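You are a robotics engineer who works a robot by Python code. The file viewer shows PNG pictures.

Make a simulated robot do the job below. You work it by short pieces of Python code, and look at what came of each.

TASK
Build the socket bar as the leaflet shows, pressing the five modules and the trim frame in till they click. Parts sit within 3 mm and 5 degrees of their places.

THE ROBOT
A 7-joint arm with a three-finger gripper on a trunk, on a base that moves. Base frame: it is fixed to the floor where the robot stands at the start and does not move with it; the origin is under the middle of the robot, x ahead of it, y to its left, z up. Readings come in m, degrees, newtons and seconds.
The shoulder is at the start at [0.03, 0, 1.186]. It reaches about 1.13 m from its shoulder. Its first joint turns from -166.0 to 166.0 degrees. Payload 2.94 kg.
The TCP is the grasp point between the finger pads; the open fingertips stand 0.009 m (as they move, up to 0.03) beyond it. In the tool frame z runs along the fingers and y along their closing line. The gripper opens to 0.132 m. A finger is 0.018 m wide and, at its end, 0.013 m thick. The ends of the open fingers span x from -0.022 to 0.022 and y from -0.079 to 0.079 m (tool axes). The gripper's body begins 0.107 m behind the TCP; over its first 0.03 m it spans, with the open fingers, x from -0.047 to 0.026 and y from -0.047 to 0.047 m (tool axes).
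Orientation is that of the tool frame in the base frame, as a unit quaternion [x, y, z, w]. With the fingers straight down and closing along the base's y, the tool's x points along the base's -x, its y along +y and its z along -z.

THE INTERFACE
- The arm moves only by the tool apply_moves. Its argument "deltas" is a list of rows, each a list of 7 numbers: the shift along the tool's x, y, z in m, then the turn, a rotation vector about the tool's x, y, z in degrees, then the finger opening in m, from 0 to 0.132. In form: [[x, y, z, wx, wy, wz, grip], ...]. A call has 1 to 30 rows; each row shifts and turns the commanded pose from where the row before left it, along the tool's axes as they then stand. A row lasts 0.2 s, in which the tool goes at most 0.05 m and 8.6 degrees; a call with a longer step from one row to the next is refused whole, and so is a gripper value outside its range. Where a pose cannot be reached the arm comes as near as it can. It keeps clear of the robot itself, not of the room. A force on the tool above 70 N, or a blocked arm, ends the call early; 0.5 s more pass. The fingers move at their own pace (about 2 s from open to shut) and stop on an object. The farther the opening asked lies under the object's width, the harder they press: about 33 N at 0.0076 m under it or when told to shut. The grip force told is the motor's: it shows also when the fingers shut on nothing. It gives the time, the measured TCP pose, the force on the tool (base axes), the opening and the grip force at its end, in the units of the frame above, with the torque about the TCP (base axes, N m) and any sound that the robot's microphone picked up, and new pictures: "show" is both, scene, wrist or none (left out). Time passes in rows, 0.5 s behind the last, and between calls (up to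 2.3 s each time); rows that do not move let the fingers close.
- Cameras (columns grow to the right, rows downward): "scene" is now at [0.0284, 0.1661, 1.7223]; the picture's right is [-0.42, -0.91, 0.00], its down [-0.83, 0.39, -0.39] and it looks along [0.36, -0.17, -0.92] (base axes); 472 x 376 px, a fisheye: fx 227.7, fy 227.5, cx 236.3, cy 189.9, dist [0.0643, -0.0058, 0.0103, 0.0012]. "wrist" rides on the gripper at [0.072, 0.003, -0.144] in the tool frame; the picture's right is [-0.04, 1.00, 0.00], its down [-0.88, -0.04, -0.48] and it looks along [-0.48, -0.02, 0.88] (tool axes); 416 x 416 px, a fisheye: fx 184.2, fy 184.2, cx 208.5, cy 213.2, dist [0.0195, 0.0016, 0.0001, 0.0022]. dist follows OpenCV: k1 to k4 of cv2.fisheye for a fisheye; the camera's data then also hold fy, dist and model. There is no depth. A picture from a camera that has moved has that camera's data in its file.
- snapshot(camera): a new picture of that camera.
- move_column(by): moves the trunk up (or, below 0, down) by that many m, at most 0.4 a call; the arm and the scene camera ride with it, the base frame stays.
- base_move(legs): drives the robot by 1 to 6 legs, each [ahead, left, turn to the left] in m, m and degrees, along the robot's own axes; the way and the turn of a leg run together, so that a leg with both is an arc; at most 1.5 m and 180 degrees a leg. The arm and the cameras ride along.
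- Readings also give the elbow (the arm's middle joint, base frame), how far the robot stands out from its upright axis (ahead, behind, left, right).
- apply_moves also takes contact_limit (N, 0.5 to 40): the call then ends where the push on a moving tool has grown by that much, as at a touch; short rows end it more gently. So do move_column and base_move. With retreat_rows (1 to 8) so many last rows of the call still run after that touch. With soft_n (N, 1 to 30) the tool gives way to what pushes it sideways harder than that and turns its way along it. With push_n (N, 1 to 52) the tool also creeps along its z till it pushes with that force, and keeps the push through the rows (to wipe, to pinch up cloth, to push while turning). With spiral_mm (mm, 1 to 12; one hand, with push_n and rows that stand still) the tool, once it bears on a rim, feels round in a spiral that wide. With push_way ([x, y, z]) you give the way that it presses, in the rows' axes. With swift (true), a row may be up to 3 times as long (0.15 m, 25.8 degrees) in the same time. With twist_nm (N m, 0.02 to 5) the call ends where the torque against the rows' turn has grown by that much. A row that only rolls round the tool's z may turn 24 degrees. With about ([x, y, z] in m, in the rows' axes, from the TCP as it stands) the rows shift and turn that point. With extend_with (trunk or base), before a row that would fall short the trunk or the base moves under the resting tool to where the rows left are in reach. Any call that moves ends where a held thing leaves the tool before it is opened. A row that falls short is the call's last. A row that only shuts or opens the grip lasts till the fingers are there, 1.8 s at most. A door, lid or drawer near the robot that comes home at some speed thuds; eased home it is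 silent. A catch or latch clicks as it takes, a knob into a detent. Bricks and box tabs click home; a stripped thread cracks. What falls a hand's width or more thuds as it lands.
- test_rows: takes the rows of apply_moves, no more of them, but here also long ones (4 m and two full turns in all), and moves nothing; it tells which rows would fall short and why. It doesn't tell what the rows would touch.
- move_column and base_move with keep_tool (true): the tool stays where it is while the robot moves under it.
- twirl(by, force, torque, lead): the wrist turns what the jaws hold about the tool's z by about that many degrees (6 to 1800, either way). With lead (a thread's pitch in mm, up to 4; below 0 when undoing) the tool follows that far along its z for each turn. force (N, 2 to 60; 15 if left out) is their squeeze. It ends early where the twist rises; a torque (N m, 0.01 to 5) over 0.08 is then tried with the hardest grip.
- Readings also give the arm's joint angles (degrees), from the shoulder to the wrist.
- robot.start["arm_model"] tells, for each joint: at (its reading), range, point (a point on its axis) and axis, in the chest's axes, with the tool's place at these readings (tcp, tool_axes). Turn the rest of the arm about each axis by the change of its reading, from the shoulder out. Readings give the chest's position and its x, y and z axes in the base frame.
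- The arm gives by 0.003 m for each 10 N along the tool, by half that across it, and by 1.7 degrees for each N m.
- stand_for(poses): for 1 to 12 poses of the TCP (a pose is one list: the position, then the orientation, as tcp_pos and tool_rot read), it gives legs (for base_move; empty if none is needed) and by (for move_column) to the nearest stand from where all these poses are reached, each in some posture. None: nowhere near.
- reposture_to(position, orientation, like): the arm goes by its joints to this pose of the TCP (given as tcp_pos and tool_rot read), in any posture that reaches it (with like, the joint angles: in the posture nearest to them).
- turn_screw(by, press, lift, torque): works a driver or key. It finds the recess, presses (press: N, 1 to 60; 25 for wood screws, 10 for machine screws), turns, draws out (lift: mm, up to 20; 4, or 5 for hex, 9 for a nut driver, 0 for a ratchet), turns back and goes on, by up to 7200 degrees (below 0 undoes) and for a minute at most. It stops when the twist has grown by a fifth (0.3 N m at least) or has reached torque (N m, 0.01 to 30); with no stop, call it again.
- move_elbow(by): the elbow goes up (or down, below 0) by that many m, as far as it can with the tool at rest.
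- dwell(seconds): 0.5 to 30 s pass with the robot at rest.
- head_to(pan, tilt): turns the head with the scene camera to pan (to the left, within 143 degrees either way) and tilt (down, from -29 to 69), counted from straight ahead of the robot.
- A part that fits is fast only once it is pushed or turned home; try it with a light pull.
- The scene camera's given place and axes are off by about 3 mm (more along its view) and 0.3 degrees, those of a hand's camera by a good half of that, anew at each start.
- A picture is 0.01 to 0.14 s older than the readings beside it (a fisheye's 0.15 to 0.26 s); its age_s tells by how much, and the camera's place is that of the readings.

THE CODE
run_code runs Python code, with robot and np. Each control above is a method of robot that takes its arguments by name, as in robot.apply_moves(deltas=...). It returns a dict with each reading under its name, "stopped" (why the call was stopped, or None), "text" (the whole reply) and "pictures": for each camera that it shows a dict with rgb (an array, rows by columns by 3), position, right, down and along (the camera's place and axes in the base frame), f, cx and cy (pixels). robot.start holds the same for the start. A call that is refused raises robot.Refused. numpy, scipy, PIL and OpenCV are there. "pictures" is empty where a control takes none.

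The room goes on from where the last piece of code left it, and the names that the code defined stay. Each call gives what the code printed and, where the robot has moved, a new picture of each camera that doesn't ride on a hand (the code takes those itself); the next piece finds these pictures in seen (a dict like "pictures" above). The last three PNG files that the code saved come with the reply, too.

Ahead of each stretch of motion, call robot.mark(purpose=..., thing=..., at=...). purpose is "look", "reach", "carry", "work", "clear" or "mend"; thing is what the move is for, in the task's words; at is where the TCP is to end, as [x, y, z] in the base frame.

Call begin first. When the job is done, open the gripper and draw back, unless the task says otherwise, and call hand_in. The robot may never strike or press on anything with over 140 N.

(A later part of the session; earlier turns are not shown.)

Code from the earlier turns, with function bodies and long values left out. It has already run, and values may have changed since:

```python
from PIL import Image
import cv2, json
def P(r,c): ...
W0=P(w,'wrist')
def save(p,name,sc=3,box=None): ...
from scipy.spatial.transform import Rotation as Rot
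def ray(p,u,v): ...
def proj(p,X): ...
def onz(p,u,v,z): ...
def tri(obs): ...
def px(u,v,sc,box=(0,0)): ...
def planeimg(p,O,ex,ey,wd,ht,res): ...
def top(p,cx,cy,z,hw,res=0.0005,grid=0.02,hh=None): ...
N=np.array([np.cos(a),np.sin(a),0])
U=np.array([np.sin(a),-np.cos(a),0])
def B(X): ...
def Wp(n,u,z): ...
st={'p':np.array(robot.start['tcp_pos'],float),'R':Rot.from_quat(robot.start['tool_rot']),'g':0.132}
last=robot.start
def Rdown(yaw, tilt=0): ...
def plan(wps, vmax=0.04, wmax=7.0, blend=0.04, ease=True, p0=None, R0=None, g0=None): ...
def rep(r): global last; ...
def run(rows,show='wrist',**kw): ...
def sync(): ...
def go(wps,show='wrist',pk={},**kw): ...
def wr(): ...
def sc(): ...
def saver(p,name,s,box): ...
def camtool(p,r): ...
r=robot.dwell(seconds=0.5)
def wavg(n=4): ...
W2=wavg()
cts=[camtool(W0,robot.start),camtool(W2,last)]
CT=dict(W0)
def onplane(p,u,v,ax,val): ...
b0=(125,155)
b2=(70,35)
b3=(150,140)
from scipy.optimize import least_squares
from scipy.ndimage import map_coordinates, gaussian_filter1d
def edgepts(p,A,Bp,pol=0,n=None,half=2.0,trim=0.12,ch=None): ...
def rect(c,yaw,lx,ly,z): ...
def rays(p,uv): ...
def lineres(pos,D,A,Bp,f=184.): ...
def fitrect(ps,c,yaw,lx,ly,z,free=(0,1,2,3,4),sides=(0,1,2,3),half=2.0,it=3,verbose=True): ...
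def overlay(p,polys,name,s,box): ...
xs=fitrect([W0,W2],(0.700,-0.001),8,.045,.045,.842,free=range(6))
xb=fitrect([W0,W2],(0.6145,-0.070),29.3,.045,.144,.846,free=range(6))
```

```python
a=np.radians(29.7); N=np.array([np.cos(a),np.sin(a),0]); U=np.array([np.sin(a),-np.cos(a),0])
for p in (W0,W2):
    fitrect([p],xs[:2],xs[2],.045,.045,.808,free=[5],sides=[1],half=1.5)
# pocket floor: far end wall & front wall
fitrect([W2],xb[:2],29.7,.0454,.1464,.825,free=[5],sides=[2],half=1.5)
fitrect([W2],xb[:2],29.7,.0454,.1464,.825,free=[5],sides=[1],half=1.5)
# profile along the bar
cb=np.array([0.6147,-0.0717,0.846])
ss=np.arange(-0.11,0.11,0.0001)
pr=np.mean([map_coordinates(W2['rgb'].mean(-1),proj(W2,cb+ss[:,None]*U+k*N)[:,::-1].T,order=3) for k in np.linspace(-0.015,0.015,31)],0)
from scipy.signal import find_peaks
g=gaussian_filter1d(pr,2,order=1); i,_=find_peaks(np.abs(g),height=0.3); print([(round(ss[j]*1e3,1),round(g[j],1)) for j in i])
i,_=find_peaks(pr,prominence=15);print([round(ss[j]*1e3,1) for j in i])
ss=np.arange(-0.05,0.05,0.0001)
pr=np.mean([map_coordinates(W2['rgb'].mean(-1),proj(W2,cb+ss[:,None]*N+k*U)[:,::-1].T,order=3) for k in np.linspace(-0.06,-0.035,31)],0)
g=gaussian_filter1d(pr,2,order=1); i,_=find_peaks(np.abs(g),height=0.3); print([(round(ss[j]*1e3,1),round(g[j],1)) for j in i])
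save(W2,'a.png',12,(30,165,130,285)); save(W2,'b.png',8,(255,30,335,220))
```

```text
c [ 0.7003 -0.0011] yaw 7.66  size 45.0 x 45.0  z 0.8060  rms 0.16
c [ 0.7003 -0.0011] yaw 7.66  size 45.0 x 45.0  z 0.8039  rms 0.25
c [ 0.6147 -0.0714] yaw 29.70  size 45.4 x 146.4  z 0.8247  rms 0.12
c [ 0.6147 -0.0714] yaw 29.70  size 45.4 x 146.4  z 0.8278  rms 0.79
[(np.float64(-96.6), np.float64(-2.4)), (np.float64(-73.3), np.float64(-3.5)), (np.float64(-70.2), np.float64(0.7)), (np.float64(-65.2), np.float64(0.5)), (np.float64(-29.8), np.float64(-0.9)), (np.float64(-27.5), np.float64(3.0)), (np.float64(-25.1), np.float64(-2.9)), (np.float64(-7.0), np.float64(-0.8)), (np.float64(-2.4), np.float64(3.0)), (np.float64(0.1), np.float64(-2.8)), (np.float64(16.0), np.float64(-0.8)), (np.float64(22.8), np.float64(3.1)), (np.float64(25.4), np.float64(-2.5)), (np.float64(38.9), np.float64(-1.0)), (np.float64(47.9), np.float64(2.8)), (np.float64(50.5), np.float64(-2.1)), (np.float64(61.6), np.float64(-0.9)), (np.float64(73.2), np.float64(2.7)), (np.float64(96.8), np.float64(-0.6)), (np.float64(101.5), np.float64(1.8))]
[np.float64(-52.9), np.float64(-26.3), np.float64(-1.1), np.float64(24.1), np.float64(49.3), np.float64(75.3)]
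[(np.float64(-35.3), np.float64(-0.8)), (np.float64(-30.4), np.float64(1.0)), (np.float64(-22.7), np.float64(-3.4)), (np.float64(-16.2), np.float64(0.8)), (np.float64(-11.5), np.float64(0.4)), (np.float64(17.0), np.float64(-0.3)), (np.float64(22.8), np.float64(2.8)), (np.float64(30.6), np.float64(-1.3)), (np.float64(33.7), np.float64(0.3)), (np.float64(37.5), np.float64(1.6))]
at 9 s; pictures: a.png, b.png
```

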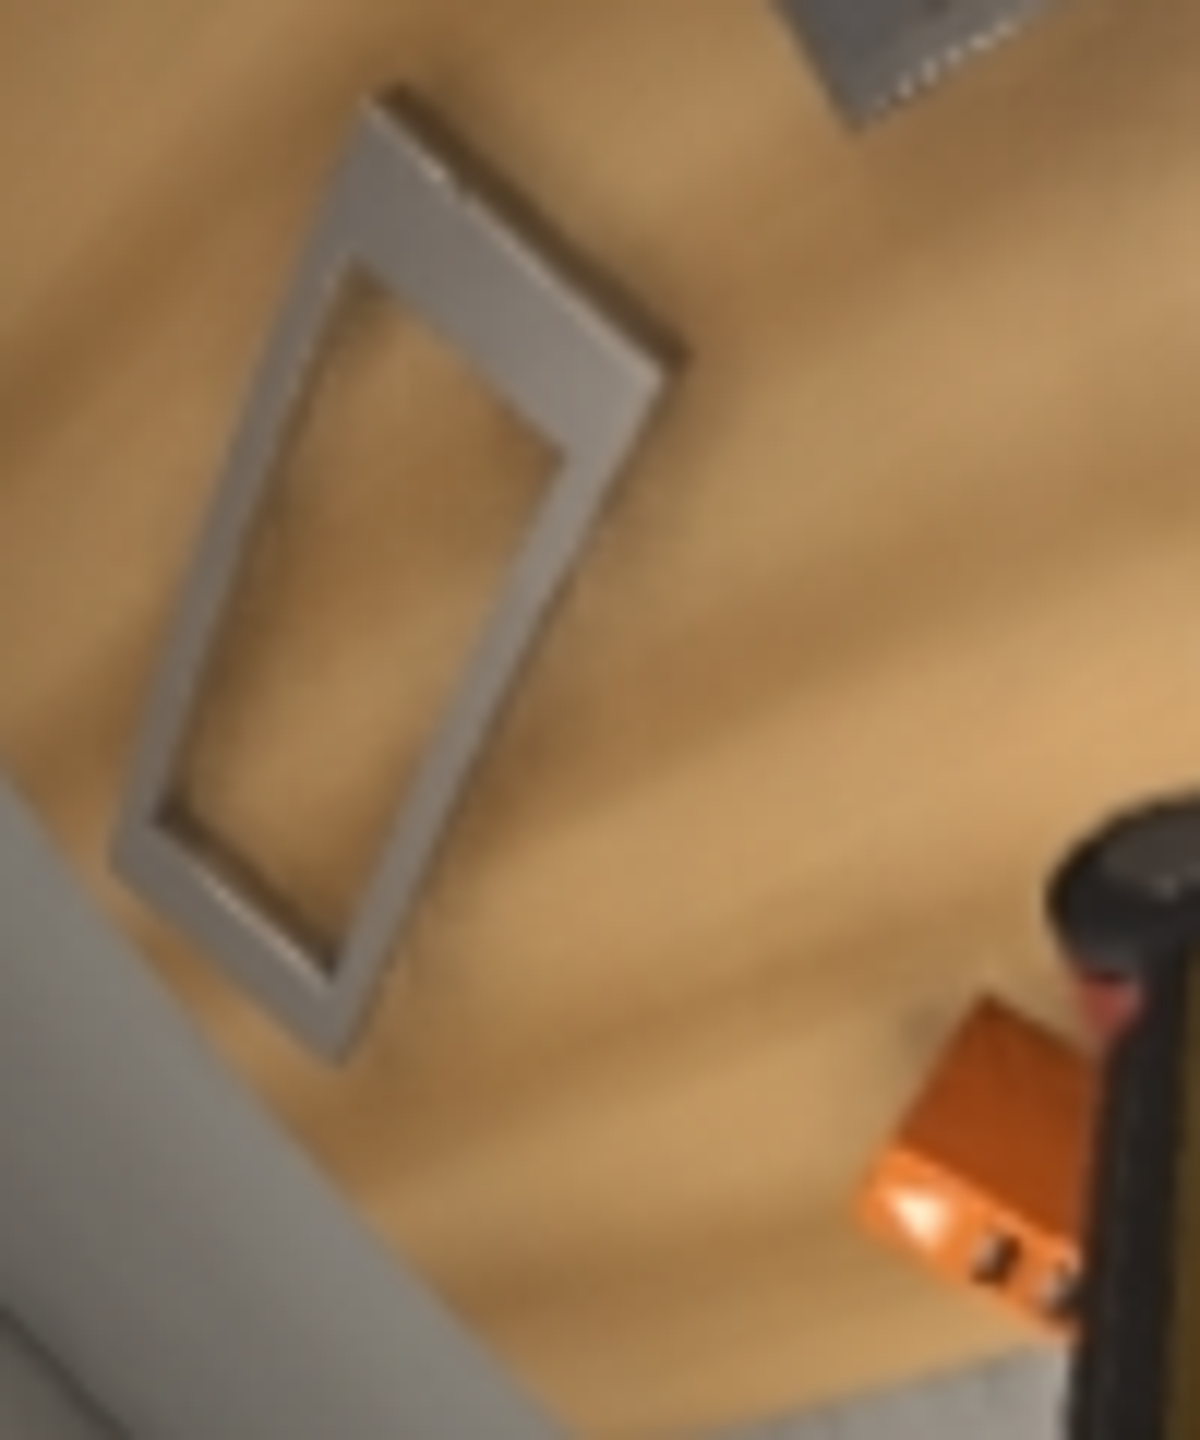

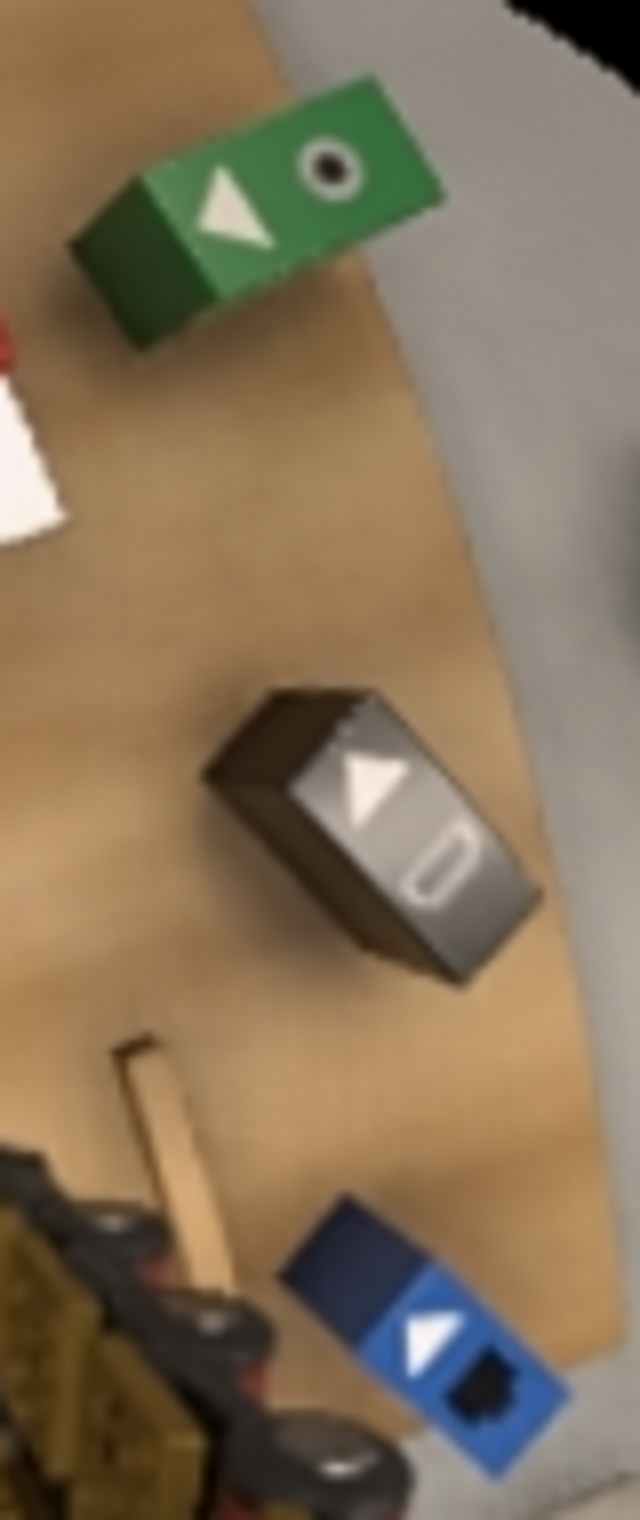

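```python
TC=np.array([0.072,0.003,-0.144])
def tcp_from_cam(p):
    Rc=np.stack([p['right'],p['down'],p['along']],1); Rt=np.stack([CT['right'],CT['down'],CT['along']],1)
    R=Rot.from_matrix(Rc@Rt.T); return p['position']-R.apply(TC),R
def yawof(R): x=-R.apply([1,0,0]); return np.degrees(np.arctan2(x[1],x[0]))
st['p'],_=tcp_from_cam(W2); st['R']=Rdown(7.92); print(st['p'],yawof(_))
b4=(255,30)
MOD={}
for n,cs in dict(green=[(143,177),(216,301),(446,199),(373,74)],black=[(290,792),(368,692),(543,893),(461,986)],blue=[(358,1351),(436,1262),(571,1393),(499,1481)]).items():
    Q=np.array([onz(W2,*px(*c,8,b4),0.8413) for c in cs]); d=Q[0]+Q[1]-Q[2]-Q[3]
    MOD[n]=fitrect([W2],Q.mean(0),np.degrees(np.arctan2(d[1],d[0])),.045,.0225,.8413,half=1.3)
g=np.array([0.7001,-0.0012,0.8585])
robot.mark(purpose='reach',thing='white socket module',at=[float(x) for x in g])
rows=plan([(g,Rdown(7.7),0.06)],vmax=0.02)+[[0,0,0,0,0,0,0.06],[0,0,0,0,0,0,0.034],[0,0,0,0,0,0,0.034]]
r=run(rows,show=None)
W3=wavg(); save(W3,'a.png',6,(120,110,300,300))
```

```text
[ 0.69982608 -0.00147944  0.90759891] 7.904934888634474
c [0.528  0.0765] yaw -50.55  size 44.4 x 22.1  z 0.8413  rms 0.28
c [0.6235 0.1107] yaw -122.02  size 44.2 x 20.1  z 0.8413  rms 0.35
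c [0.7086 0.1457] yaw -118.07  size 44.5 x 21.6  z 0.8413  rms 0.08
{'stopped': None, 'time': 11.8, 'tcp_pos': [0.7014, 0.0009, 0.8591], 'tool_rot': [-0.068, 0.998, -0.003, 0.002], 'wrist_force': [-0.5, -0.1, -0.2], 'mean force': [-0.05, 0.13, 0.06], 'moment': [-0.01, 0.0, -0.01], 'grip_width': 0.0438, 'grip_force': 29.3, 'joint angles': [0.0, 40.3, 23.3, 75.8, -0.3, 40.1, -7.7]}
  > mean force: [-0.05, 0.13, 0.06]
  > joints allow a turn about the tool's z of: [180.0, -160.0]
  err mm [1.3 2.1 0.6] deg [-0.33 -0.25  0.1 ]
at 12 s; pictures: scene, a.png
```

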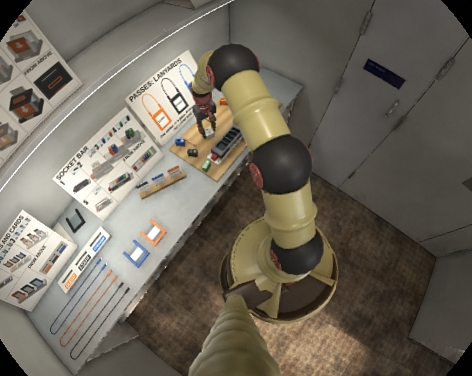

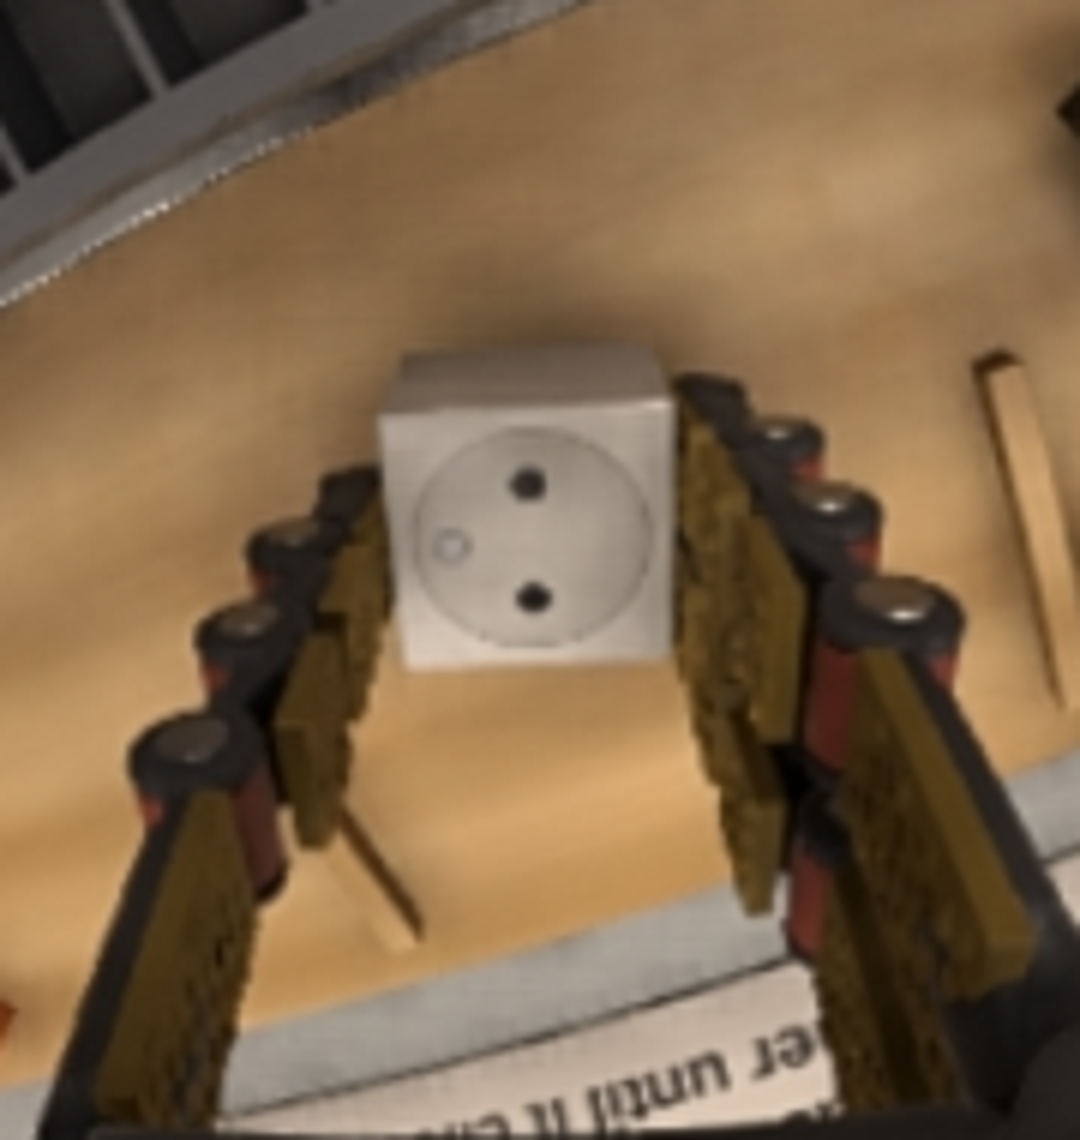

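```python
def intool(p): o=dict(CT); o['rgb']=p['rgb']; return o
h=fitrect([intool(W3)],(0,0),0,.045,.045,0.0172,free=(0,1,2,5))
h=fitrect([intool(W3)],(0,0),0,.045,.045,0.0172)
print(tcp_from_cam(W3)[0])
fitrect([W3],(0.6147,-0.0717),29.7,.0454,.1464,.846)
PU=dict(white=-0.0504,orange=-0.0137,blue=0.0115,black=0.0367,green=0.0619)
Ri=Rdown(119.7)
t=cb+U*PU['white']; t[2]=0.9065
robot.mark(purpose='carry',thing='white socket module',at=[float(t[0]),float(t[1]),0.878])
up=st['p']+[0,0,0.062]
r=go([(up,Rdown(15),0.034),(t+[0,0,0.012],Rdown(112),0.034),(t,Ri,0.034)],show=None,pk=dict(blend=0.02,vmax=0.025,wmax=7.5))
r=robot.dwell(seconds=0.5);rep(r)
W4=wavg(); save(W4,'a.png',6,(120,60,300,300)); print(tcp_from_cam(W4)[0],yawof(tcp_from_cam(W4)[1]))
```

```text
c [-0.0001 -0.0004] yaw 0.13  size 45.0 x 45.0  z 0.0162  rms 0.26
c [-0.0005 -0.0005] yaw 0.23  size 45.0 x 45.5  z 0.0172  rms 0.26
[0.70016656 0.00113722 0.859246  ]
c [ 0.6148 -0.0704] yaw 29.78  size 45.9 x 148.0  z 0.8460  rms 0.10
{'stopped': None, 'time': 16.0, 'tcp_pos': [0.5921, -0.0262, 0.9058], 'tool_rot': [0.865, -0.501, 0.0, 0.0], 'wrist_force': [-0.3, 0.4, -1.1], 'moment': [0.02, 0.04, 0.04], 'grip_width': 0.0438, 'grip_force': 28.9, 'joint angles': [2.8, 23.0, 29.2, 93.6, 0.0, 34.0, -122.7]}
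  > joints allow a turn about the tool's z of: [290.0, -50.0]
  err mm [ 2.4  1.7 -0.7] deg [-0.   -0.    0.14]
{'stopped': None, 'time': 16.5, 'tcp_pos': [0.5919, -0.0261, 0.9061], 'tool_rot': [0.865, -0.502, 0.001, 0.0], 'wrist_force': [-0.4, -0.3, -1.2], 'mean force': [-0.53, -0.18, -0.39], 'moment': [0.01, 0.04, 0.02], 'grip_width': 0.0438, 'grip_force': 28.9, 'joint angles': [2.8, 23.0, 29.2, 93.6, 0.0, 34.0, -122.6]}
  > mean force: [-0.53, -0.18, -0.39]
[ 0.58975778 -0.02740018  0.90550867] 119.8507666181543
at 17 s; pictures: scene, a.png
```

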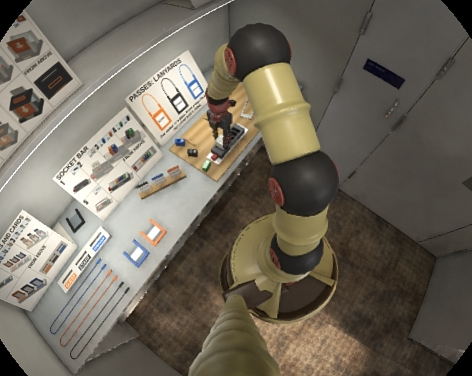

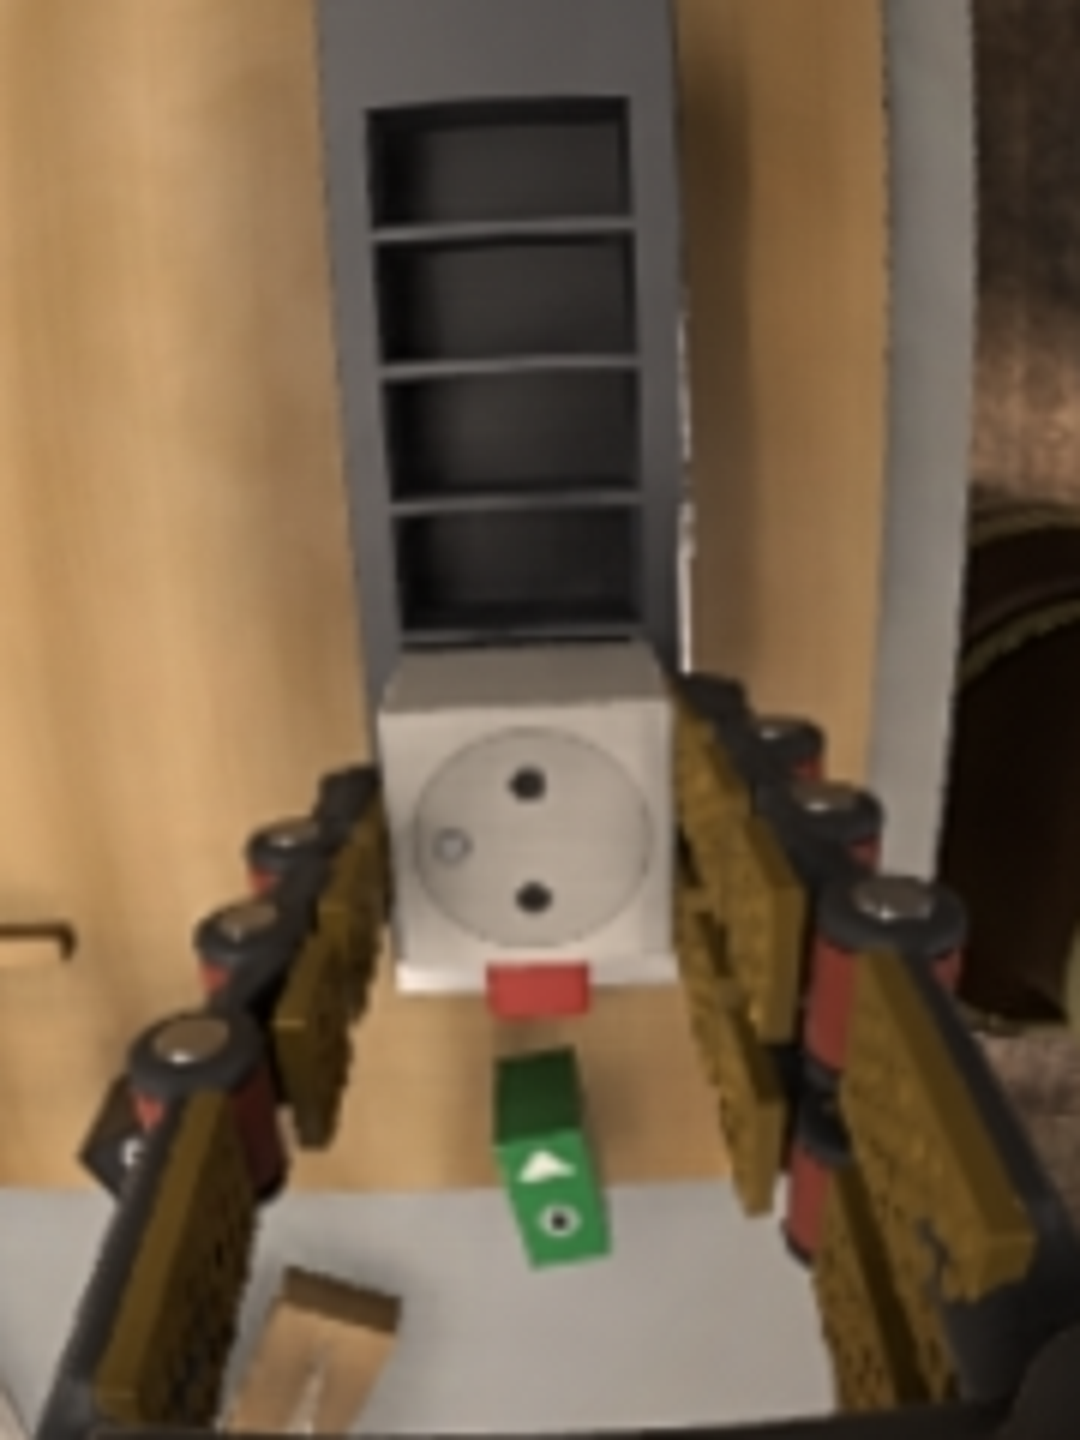

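```python
def ridgepts(p,A,Bp,half=1.5,trim=0.12):
    A=np.asarray(A,float);Bp=np.asarray(Bp,float)
    L=np.linalg.norm(proj(p,A)-proj(p,Bp)); n=max(4,int(L*(1-2*trim)))
    ts=np.linspace(trim,1-trim,n); X=A+ts[:,None]*(Bp-A); uv=proj(p,X); t=proj(p,X+1e-4*(Bp-A))-uv; t/=np.linalg.norm(t,axis=1)[:,None]
    nr=np.stack([-t[:,1],t[:,0]],1); s=np.arange(-half-1,half+1.01,0.05)
    Q=uv[:,None]+s[None,:,None]*nr[:,None]
    pr=map_coordinates(p['rgb'].mean(-1),[Q[...,1],Q[...,0]],order=3,mode='nearest')
    m=gaussian_filter1d(pr,6,axis=1); m[:,np.abs(s)>half]=-1e9
    i=m.argmax(1); ok=np.abs(s[i])<half-0.05
    return (uv+s[i][:,None]*nr)[ok]
# bar model: x = cx,cy,yaw,z,L,W,pitch,d0
def barlines(x):
    c=np.array([x[0],x[1],x[3]]);a=np.radians(x[2]);n=np.array([np.cos(a),np.sin(a),0]);u=np.array([n[1],-n[0],0]);L,W,pt,d0=x[4:8]
    o={'e0':(c-u*L/2-n*W/2,c-u*L/2+n*W/2),'e1':(c+u*L/2-n*W/2,c+u*L/2+n*W/2)}
    for k in range(4): o['d%d'%k]=(c+u*(d0+k*pt)-n*W/2,c+u*(d0+k*pt)+n*W/2)
    ed=[-L/2]+[d0+k*pt for k in range(4)]+[L/2]
    for k in range(5):
        o['f%d'%k]=(c+u*ed[k]-n*W/2,c+u*ed[k+1]-n*W/2); o['b%d'%k]=(c+u*ed[k]+n*W/2,c+u*ed[k+1]+n*W/2)
    return o
xbar=np.array([0.6147,-0.0717,29.7,0.846,.1464,.0454,.0252,-0.0263])
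ALL=list(barlines(xbar).keys())
def barobs(p,x,keys,half=1.5):
    Ls=barlines(x); return {k:(ridgepts(p,*Ls[k],half=half) if k[0]=='d' else edgepts(p,*Ls[k],half=half,trim=0.17)) for k in keys}
def fitbar(p,x,keys,free=(0,1,2),half=2.5,verbose=True):
    x=x.copy();free=list(free)
    for it in range(3):
        ob=barobs(p,x,keys,half if it==0 else 1.3); D={k:rays(p,v) for k,v in ob.items()}
        def f(y):
            xx=x.copy();xx[free]=y;Ls=barlines(xx); return np.concatenate([lineres(p['position'],D[k],*Ls[k]) for k in keys])
        o=least_squares(f,x[free],loss='soft_l1',f_scale=0.2,x_scale=np.array([1e-3,1e-3,1,1e-3,1e-3,1e-3,1e-3,1e-3])[free]);x[free]=o.x
    if verbose: print(x.round(4),'rms %.2f'%np.sqrt(np.mean(o.fun**2)))
    return x,ob
K4=[k for k in ALL if k not in('e0','f0','b0')]
x0_,o0=fitbar(W0,xbar,['e0','e1']+[k for k in ALL if k[0] in 'fb'],free=(0,1,2,3))
x2_,o2=fitbar(W2,xbar,ALL,free=(0,1,2,4,5,6,7)); xbar=x2_.copy()
x3_,o3=fitbar(W3,xbar,ALL,free=(0,1,2,3))
x4_,o4=fitbar(W4,xbar,K4,free=(0,1,2,3))
x4_,o4=fitbar(W4,xbar,K4,free=(0,1,2))
overlay(W4,list(barlines(x4_).values()),'a.png',10,(160,65,255,185))
h=fitrect([intool(W4)],(0,0),0,.045,.045,0.0165,free=(0,1,2,5),sides=(0,1,2,3))
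hb=fitrect([intool(W4)],h[:2],h[2],.045,.045,0.0525,free=(5,),sides=(3,))
```

```text
[ 6.17700e-01 -7.12000e-02  3.04824e+01  8.40700e-01  1.46400e-01
  4.54000e-02  2.52000e-02 -2.63000e-02] rms 0.59
[ 6.1470e-01 -7.1700e-02  2.9687e+01  8.4600e-01  1.4650e-01  4.5400e-02
  2.5200e-02 -2.6300e-02] rms 0.07
[ 6.14900e-01 -6.97000e-02  2.97815e+01  8.47600e-01  1.46500e-01
  4.54000e-02  2.52000e-02 -2.63000e-02] rms 0.07
[ 6.15300e-01 -6.97000e-02  2.99901e+01  8.45000e-01  1.46500e-01
  4.54000e-02  2.52000e-02 -2.63000e-02] rms 0.15
[ 6.15300e-01 -6.97000e-02  2.99945e+01  8.46000e-01  1.46500e-01
  4.54000e-02  2.52000e-02 -2.63000e-02] rms 0.20
c [-0.0002 -0.0006] yaw -0.42  size 45.0 x 45.0  z 0.0167  rms 0.25
c [-0.0002 -0.0006] yaw -0.42  size 45.0 x 45.0  z 0.0540  rms 0.10
at 17 s; pictures: a.png
```

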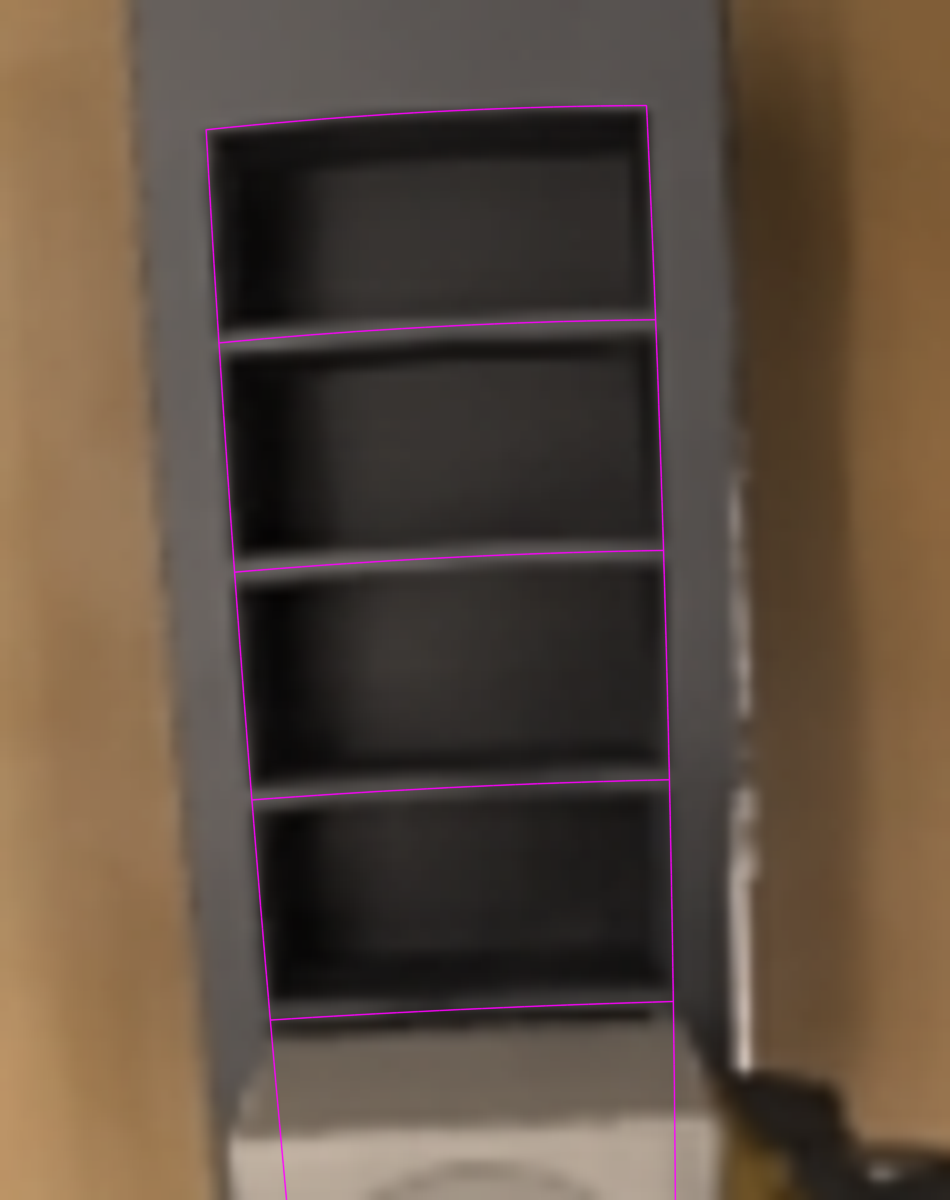

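```python
def correction(p,xb_,pu,h):
    tp,R=tcp_from_cam(p); a=np.radians(xb_[2]); u=np.array([np.sin(a),-np.cos(a),0])
    pc=np.array([xb_[0],xb_[1],xb_[3]])+u*pu
    d=R.inv().apply(pc-tp); dx=d[0]-h[0]; dy=d[1]-h[1]
    dyaw=(xb_[2]+90)-(yawof(R)-h[2])
    print('tool dx %.2f dy %.2f mm, rim at tool z %.1f, dyaw(base) %.2f'%(dx*1e3,dy*1e3,d[2]*1e3,dyaw)); return dx,dy,d[2],dyaw
x4_,o4=fitbar(W4,xbar,K4,free=(0,1,2,3))
h[2]=-0.15
dx,dy,dz,dyaw=correction(W4,x4_,PU['white'],h)
G=0.034
rows=[[dx,dy,0.002,0,0,0,G]]+[[0,0,0.002,0,0,0,G]]*4+[[0,0,0.003,0,0,0,G]]*4
r=run([[float(v) for v in x] for x in rows],show=None,contact_limit=6)
W5=wavg(); save(W5,'a.png',6,(120,60,300,300)); print(tcp_from_cam(W5)[0])
```

```text
[ 6.15300e-01 -6.97000e-02  2.99901e+01  8.45000e-01  1.46500e-01
  4.54000e-02  2.52000e-02 -2.63000e-02] rms 0.15
tool dx -0.72 dy -0.54 mm, rim at tool z 60.5, dyaw(base) -0.01
{'stopped': "stopped in row 7: the force on the tool changed by as much as was asked; the commanded pose now lies on the row's line, as far along as the tool got", 'time': 18.4, 'tcp_pos': [0.5918, -0.0278, 0.8961], 'tool_rot': [0.865, -0.502, 0.0, 0.0], 'wrist_force': [0.0, -0.1, -0.5], 'moment': [-0.01, -0.03, 0.02], 'grip_width': 0.0438, 'grip_force': 28.9, 'joint angles': [2.8, 23.8, 29.6, 93.2, 0.0, 33.1, -122.6]}
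  > joints allow a turn about the tool's z of: [290.0, -50.0]
  > stopped in row 7: the force on the tool changed by as much as was asked; the commanded pose now lies on the row's line, as far along as the tool got
  err mm [ 2.  -0.8 11.6] deg [-0.   -0.    0.04]
[ 0.59057961 -0.02753425  0.896119  ]
at 18 s; pictures: scene, a.png
```

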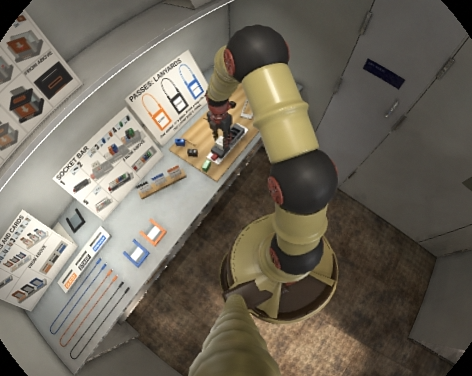

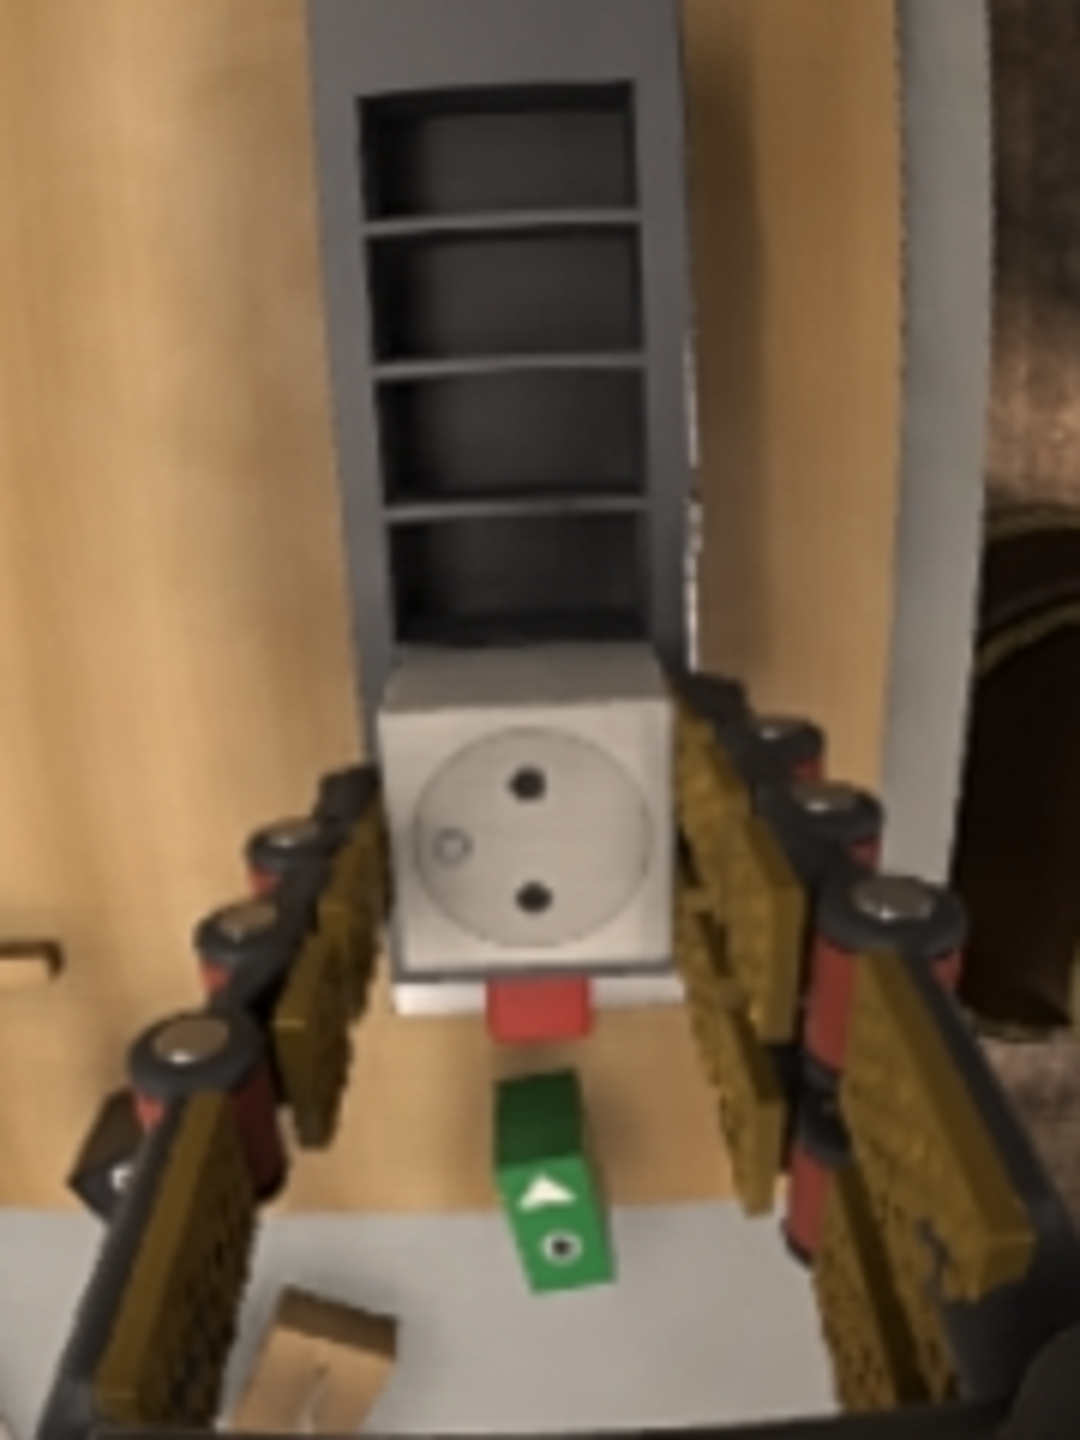

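```python
K5=[k for k in K4 if k!='d0']
x5_,o5=fitbar(W5,x4_,K5,free=(0,1,2,3))
dx,dy,dz,dyaw=correction(W5,x5_,PU['white'],h)
h5=fitrect([intool(W5)],(0,0),0,.045,.045,0.0165,free=(0,1,2,5),sides=(0,1,2,3))
save(W5,'a.png',16,(170,140,250,240)); save(W4,'b.png',16,(170,140,250,240))
```

```text
[ 6.16000e-01 -7.00000e-02  3.00423e+01  8.45900e-01  1.46500e-01
  4.54000e-02  2.52000e-02 -2.63000e-02] rms 0.20
tool dx -0.71 dy -0.23 mm, rim at tool z 50.2, dyaw(base) 0.06
c [-0.0002 -0.0006] yaw -0.38  size 45.0 x 45.0  z 0.0164  rms 0.26
at 18 s; pictures: a.png, b.png
```

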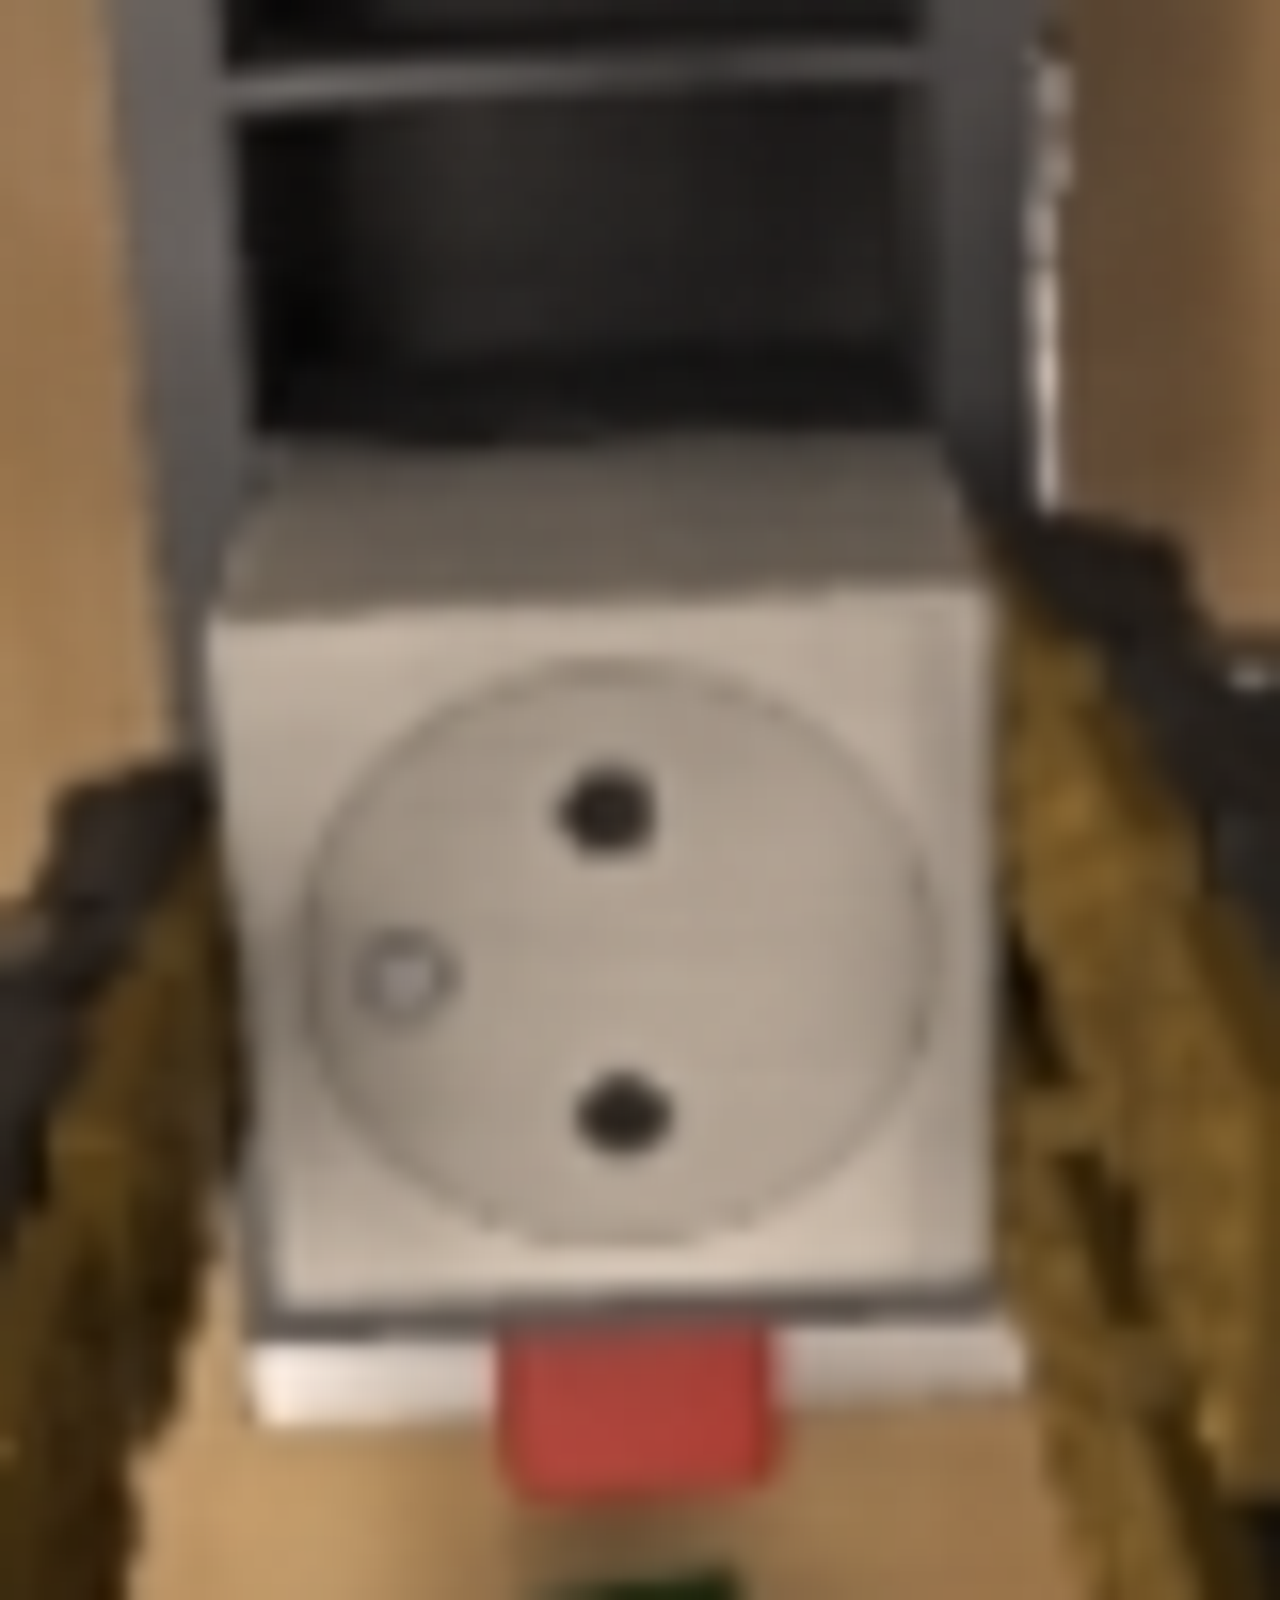

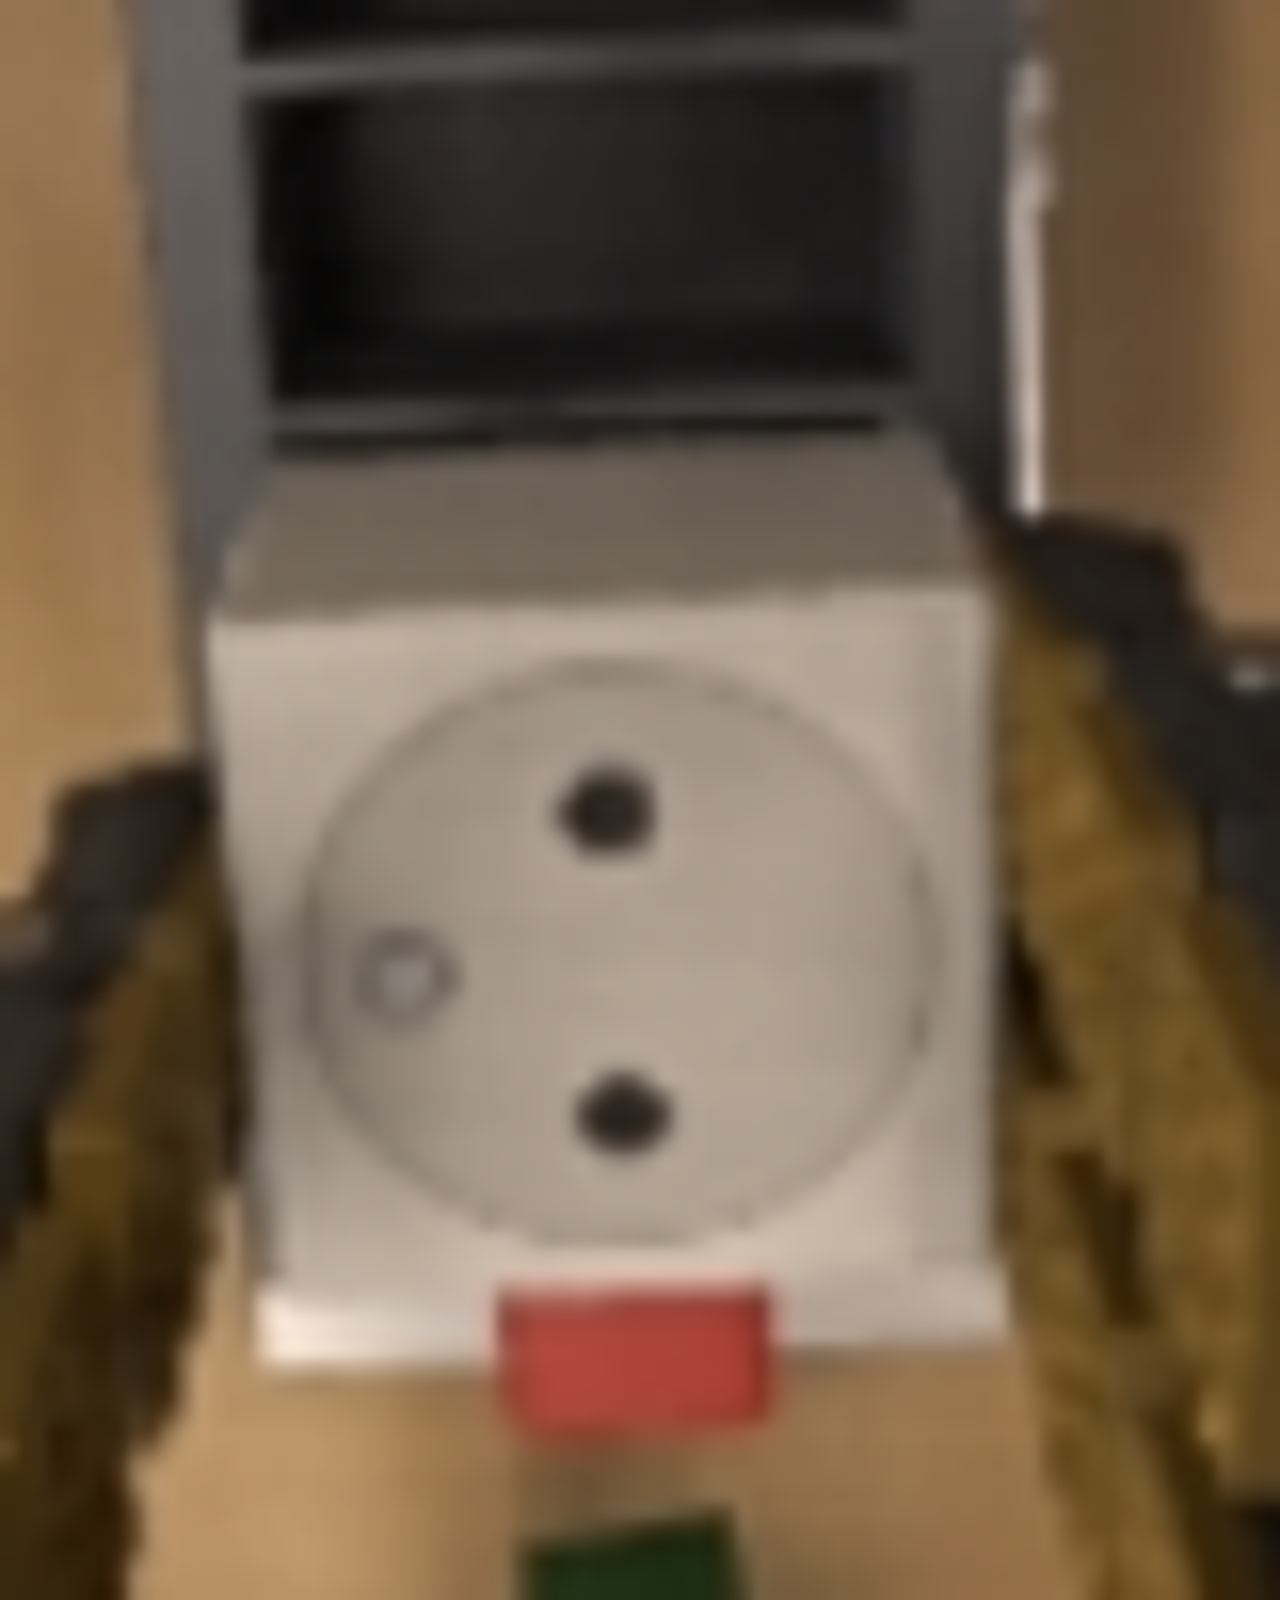

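```python
robot.mark(purpose='work',thing='white socket module',at=[0.590,-0.027,0.878])
rows=[[-0.0004,-0.0001,0,0,0,0,G]]*3+[[0,0,0,0,0,0,G]]*6
r=run(rows,show=None,push_n=5); sync()
W6=wavg(); save(W6,'a.png',12,(160,110,260,240)); print(tcp_from_cam(W6)[0])
```

```text
{'stopped': None, 'time': 20.8, 'tcp_pos': [0.5917, -0.0248, 0.888], 'tool_rot': [0.865, -0.502, 0.0, 0.0], 'wrist_force': [-2.1, 1.2, 2.3], 'mean force': [-0.98, 0.67, 1.6], 'moment': [0.03, 0.07, 0.05], 'grip_width': 0.0438, 'grip_force': 29.6, 'joint angles': [2.6, 24.8, 29.9, 92.7, 0.0, 32.4, -122.5]}
  > mean force: [-0.98, 0.67, 1.6]
  > joints allow a turn about the tool's z of: [290.0, -50.0]
  err mm [ 0.2  1.8 -8.1] deg [0. 0. 0.]
[ 0.59047754 -0.02478571  0.88562201]
at 21 s; pictures: scene, a.png
```

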